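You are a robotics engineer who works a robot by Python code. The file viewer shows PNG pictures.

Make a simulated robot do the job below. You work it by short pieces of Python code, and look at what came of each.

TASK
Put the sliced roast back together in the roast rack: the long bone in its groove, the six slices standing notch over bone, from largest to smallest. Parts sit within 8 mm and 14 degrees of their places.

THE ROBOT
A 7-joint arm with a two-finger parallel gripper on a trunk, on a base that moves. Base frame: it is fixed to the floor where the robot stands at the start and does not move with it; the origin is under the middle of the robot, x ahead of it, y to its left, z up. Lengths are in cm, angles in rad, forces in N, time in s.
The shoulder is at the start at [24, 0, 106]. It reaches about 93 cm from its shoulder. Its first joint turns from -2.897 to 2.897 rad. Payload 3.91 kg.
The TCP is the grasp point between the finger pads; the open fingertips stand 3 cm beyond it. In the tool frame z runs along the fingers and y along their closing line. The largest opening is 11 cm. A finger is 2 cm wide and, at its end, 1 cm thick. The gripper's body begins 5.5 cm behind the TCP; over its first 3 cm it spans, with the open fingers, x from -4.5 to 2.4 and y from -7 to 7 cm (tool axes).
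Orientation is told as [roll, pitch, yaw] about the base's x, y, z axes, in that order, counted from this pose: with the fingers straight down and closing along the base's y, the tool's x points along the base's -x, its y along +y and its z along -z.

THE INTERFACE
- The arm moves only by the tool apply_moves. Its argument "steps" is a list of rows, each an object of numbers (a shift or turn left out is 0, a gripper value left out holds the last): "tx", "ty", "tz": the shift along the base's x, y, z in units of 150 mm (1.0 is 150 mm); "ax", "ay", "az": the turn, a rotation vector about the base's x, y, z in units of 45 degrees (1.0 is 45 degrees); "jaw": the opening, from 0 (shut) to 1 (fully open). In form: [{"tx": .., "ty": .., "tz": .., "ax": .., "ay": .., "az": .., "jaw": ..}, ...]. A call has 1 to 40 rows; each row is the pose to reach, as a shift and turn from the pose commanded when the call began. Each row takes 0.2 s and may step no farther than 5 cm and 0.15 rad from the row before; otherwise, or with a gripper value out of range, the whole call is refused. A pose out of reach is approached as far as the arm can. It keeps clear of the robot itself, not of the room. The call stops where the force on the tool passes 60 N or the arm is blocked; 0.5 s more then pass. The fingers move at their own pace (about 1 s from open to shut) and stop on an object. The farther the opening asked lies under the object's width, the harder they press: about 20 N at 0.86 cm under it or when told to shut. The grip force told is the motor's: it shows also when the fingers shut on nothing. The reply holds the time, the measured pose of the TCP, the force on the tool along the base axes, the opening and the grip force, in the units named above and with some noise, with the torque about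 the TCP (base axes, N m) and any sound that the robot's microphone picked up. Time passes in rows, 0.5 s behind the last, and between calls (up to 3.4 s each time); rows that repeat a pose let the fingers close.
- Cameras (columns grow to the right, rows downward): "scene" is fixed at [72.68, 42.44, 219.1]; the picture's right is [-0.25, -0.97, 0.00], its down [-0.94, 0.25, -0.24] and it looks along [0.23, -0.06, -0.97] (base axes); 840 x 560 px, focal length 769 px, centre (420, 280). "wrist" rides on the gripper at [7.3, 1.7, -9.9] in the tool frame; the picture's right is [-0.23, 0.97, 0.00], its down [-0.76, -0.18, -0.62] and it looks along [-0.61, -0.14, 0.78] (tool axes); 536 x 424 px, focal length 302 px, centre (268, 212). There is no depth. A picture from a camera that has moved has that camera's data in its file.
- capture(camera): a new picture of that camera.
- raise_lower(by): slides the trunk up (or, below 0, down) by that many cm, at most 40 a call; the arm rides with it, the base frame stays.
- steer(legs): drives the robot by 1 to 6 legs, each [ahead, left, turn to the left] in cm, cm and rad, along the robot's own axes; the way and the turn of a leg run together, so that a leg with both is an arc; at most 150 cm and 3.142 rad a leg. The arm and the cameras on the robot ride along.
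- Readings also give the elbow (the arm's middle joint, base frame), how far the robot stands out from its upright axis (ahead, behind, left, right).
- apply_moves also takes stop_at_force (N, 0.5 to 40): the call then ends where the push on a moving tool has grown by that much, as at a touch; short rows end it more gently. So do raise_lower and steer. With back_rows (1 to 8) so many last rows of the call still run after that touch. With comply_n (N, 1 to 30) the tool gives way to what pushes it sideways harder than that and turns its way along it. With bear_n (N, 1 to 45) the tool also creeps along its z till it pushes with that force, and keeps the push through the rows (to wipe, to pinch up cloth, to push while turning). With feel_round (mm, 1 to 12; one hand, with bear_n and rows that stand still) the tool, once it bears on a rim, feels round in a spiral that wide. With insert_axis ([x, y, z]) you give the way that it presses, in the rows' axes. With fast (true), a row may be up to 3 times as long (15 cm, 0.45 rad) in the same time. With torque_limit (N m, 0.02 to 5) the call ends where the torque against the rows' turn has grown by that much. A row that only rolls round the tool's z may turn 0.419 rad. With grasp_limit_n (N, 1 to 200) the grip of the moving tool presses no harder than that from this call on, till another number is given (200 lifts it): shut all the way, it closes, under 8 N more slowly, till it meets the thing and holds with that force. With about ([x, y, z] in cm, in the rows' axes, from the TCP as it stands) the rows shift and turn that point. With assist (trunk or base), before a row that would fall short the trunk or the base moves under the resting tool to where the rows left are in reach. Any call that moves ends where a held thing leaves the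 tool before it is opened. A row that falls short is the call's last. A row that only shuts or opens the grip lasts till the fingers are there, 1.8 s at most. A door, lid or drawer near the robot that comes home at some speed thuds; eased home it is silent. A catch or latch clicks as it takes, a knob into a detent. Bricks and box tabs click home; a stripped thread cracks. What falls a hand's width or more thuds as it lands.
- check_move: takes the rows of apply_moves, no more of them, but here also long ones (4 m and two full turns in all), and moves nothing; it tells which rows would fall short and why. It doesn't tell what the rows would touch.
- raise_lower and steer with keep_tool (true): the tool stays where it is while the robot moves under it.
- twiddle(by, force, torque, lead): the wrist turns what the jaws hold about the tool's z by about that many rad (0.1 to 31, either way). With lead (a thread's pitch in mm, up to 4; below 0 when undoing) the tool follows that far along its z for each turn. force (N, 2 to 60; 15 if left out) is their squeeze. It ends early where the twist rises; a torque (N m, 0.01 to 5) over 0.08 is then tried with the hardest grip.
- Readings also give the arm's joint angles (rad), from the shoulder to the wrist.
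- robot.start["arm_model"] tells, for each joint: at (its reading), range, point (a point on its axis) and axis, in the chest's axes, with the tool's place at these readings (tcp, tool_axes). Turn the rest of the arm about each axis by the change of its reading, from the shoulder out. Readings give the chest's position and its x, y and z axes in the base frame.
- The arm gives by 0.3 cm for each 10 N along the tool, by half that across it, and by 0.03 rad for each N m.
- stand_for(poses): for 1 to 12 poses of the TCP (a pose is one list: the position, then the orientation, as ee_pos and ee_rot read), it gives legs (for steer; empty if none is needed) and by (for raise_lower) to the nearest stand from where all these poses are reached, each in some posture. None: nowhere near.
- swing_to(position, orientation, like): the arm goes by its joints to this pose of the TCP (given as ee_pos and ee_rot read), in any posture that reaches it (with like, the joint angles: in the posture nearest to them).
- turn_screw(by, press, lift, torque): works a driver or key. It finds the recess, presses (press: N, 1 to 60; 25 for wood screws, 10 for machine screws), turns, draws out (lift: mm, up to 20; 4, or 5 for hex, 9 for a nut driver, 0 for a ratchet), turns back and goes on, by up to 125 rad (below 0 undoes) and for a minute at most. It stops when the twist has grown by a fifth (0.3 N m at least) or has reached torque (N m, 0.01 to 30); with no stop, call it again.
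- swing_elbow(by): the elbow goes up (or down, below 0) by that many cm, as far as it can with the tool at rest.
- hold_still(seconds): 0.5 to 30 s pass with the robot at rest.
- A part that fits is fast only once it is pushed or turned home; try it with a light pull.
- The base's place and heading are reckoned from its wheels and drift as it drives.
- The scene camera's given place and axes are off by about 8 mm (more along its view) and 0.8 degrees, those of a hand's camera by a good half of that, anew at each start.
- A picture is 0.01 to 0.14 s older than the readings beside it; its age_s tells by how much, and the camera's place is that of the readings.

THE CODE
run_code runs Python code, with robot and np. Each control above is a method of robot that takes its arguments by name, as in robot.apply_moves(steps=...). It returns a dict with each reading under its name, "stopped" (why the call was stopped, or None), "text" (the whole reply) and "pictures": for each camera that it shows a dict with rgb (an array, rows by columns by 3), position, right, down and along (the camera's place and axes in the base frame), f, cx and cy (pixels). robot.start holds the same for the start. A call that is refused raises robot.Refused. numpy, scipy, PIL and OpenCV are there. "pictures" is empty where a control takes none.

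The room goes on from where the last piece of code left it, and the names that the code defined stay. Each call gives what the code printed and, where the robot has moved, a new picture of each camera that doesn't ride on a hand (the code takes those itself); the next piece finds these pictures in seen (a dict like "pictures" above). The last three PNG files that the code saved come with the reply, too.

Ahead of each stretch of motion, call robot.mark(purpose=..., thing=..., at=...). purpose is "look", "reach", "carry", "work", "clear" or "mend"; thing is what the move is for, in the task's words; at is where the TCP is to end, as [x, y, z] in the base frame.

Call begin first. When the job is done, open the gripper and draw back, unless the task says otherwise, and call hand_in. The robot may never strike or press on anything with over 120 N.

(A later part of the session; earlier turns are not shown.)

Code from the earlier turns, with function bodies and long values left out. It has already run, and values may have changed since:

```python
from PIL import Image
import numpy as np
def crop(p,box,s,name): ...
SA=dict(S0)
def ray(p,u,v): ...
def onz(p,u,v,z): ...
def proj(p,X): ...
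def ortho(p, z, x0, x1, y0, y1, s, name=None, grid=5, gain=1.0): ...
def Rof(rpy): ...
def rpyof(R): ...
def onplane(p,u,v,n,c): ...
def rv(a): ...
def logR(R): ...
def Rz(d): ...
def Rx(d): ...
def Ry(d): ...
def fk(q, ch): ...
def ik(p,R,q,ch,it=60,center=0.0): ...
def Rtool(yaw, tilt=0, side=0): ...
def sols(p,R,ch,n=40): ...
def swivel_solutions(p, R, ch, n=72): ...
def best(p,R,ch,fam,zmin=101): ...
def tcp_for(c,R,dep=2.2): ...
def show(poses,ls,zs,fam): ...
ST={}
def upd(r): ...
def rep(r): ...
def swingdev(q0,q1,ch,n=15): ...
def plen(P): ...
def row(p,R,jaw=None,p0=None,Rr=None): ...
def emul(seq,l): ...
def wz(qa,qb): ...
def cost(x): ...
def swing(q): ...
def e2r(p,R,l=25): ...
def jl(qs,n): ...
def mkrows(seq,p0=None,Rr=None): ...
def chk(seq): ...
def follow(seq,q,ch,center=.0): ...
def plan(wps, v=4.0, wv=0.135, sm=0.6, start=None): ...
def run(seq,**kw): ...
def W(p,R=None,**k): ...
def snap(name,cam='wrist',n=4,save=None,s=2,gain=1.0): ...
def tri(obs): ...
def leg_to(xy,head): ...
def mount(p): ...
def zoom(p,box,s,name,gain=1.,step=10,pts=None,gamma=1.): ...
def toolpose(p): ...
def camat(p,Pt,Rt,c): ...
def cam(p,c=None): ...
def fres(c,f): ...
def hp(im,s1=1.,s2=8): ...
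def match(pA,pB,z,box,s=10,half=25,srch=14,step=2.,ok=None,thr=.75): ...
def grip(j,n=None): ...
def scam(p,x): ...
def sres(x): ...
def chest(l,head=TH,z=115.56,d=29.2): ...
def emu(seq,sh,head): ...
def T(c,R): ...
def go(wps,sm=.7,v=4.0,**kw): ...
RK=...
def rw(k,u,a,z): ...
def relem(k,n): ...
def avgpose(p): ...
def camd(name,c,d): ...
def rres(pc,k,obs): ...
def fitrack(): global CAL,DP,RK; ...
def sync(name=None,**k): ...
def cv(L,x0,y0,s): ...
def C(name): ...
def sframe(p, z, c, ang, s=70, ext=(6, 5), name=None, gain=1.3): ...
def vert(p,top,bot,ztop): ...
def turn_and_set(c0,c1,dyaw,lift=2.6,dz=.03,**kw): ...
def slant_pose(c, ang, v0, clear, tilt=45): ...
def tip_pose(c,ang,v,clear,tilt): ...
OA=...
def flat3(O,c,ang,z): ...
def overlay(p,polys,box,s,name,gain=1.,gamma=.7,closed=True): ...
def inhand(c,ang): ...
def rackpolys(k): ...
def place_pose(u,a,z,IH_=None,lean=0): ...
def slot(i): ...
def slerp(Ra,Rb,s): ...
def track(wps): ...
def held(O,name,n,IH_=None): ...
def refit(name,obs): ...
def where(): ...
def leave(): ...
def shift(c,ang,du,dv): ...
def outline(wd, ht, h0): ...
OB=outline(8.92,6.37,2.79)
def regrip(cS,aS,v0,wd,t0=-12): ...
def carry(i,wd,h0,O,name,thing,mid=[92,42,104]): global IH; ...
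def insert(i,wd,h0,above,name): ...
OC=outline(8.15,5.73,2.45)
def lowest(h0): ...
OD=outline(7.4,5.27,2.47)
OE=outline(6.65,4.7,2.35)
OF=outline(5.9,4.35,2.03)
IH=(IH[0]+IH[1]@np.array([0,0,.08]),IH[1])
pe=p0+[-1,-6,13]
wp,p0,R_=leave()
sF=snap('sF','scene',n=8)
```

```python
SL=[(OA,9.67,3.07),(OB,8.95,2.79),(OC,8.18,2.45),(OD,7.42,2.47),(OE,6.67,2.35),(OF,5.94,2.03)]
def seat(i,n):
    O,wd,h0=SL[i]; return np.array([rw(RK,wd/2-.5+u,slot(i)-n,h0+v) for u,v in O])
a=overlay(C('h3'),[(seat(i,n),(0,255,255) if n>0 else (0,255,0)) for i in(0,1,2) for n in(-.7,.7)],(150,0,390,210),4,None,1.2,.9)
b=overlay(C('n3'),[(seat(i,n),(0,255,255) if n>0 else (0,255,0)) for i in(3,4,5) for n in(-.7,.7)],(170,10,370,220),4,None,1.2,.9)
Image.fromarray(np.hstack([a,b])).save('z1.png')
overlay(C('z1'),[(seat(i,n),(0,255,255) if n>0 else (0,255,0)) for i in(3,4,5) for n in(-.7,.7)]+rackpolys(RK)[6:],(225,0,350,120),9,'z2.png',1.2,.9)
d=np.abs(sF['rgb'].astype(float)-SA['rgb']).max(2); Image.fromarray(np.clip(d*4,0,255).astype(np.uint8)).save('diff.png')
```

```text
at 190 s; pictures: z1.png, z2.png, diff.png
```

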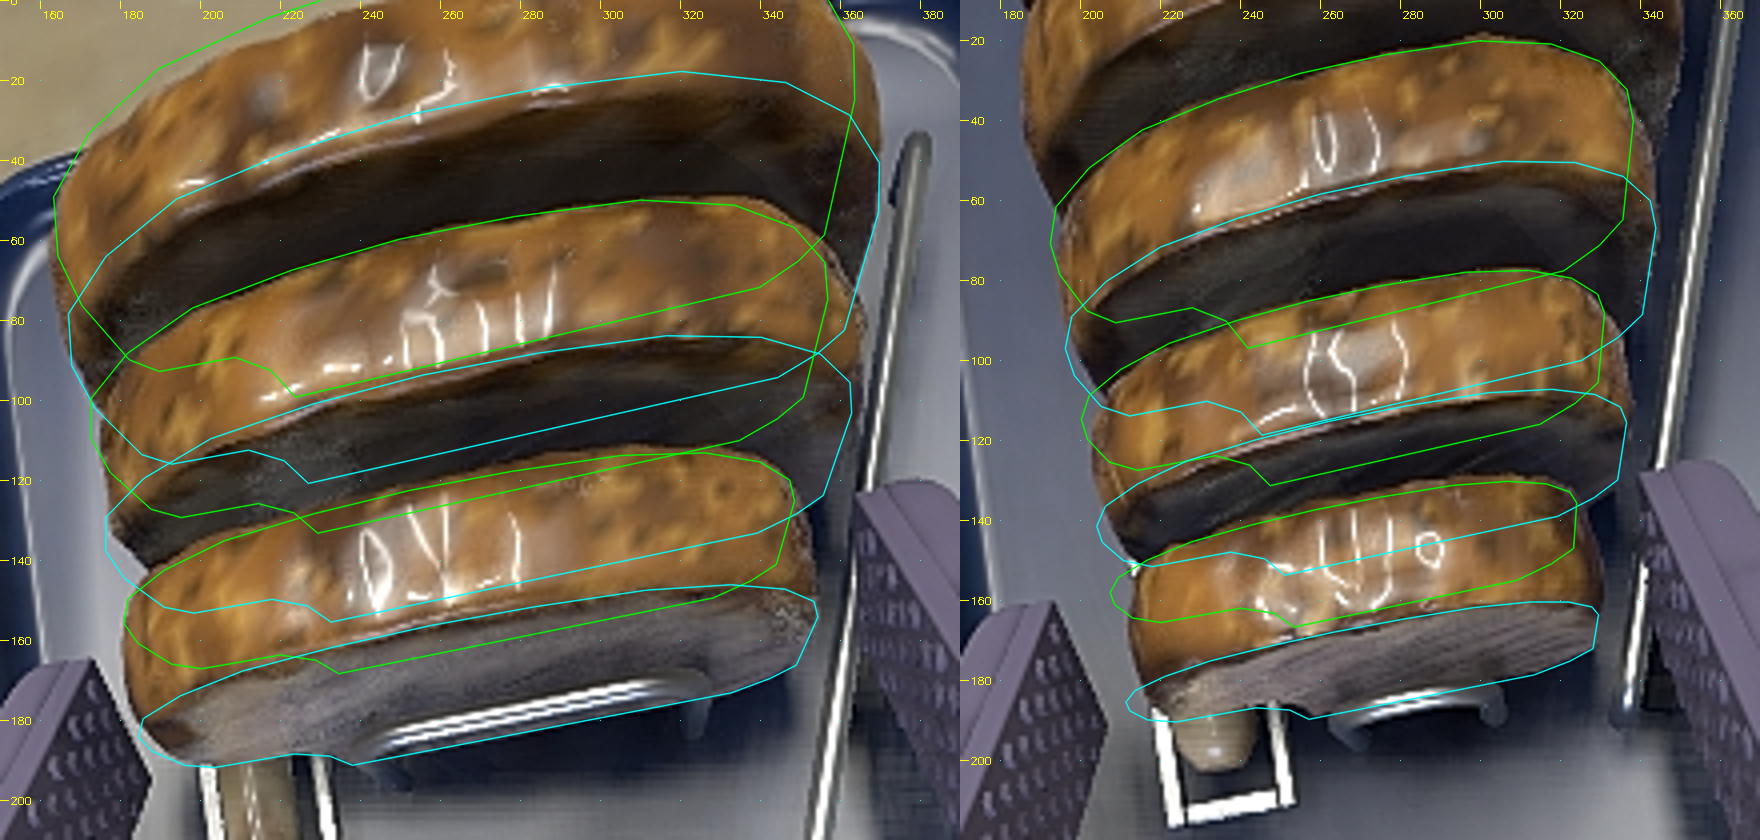

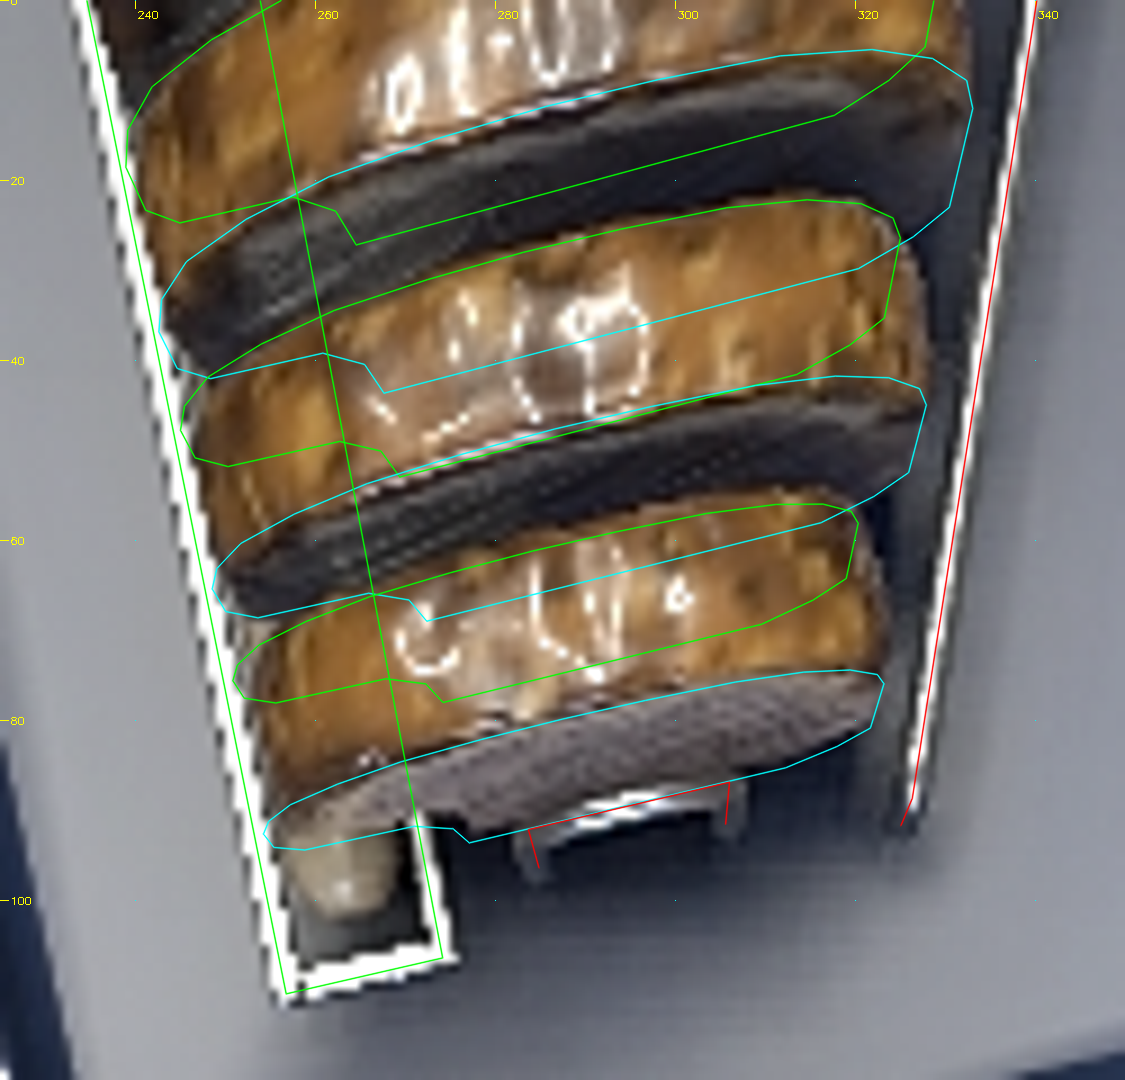

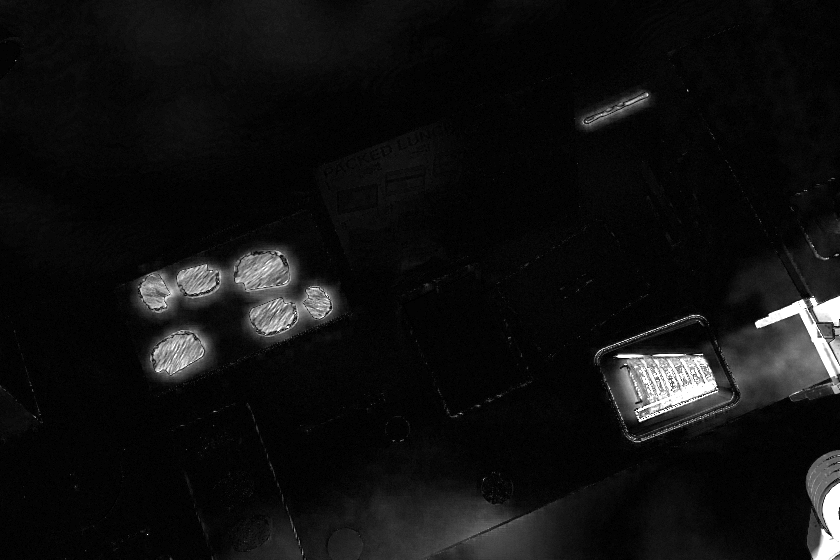

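Request:
hand_in()

```text
Handed in.
```

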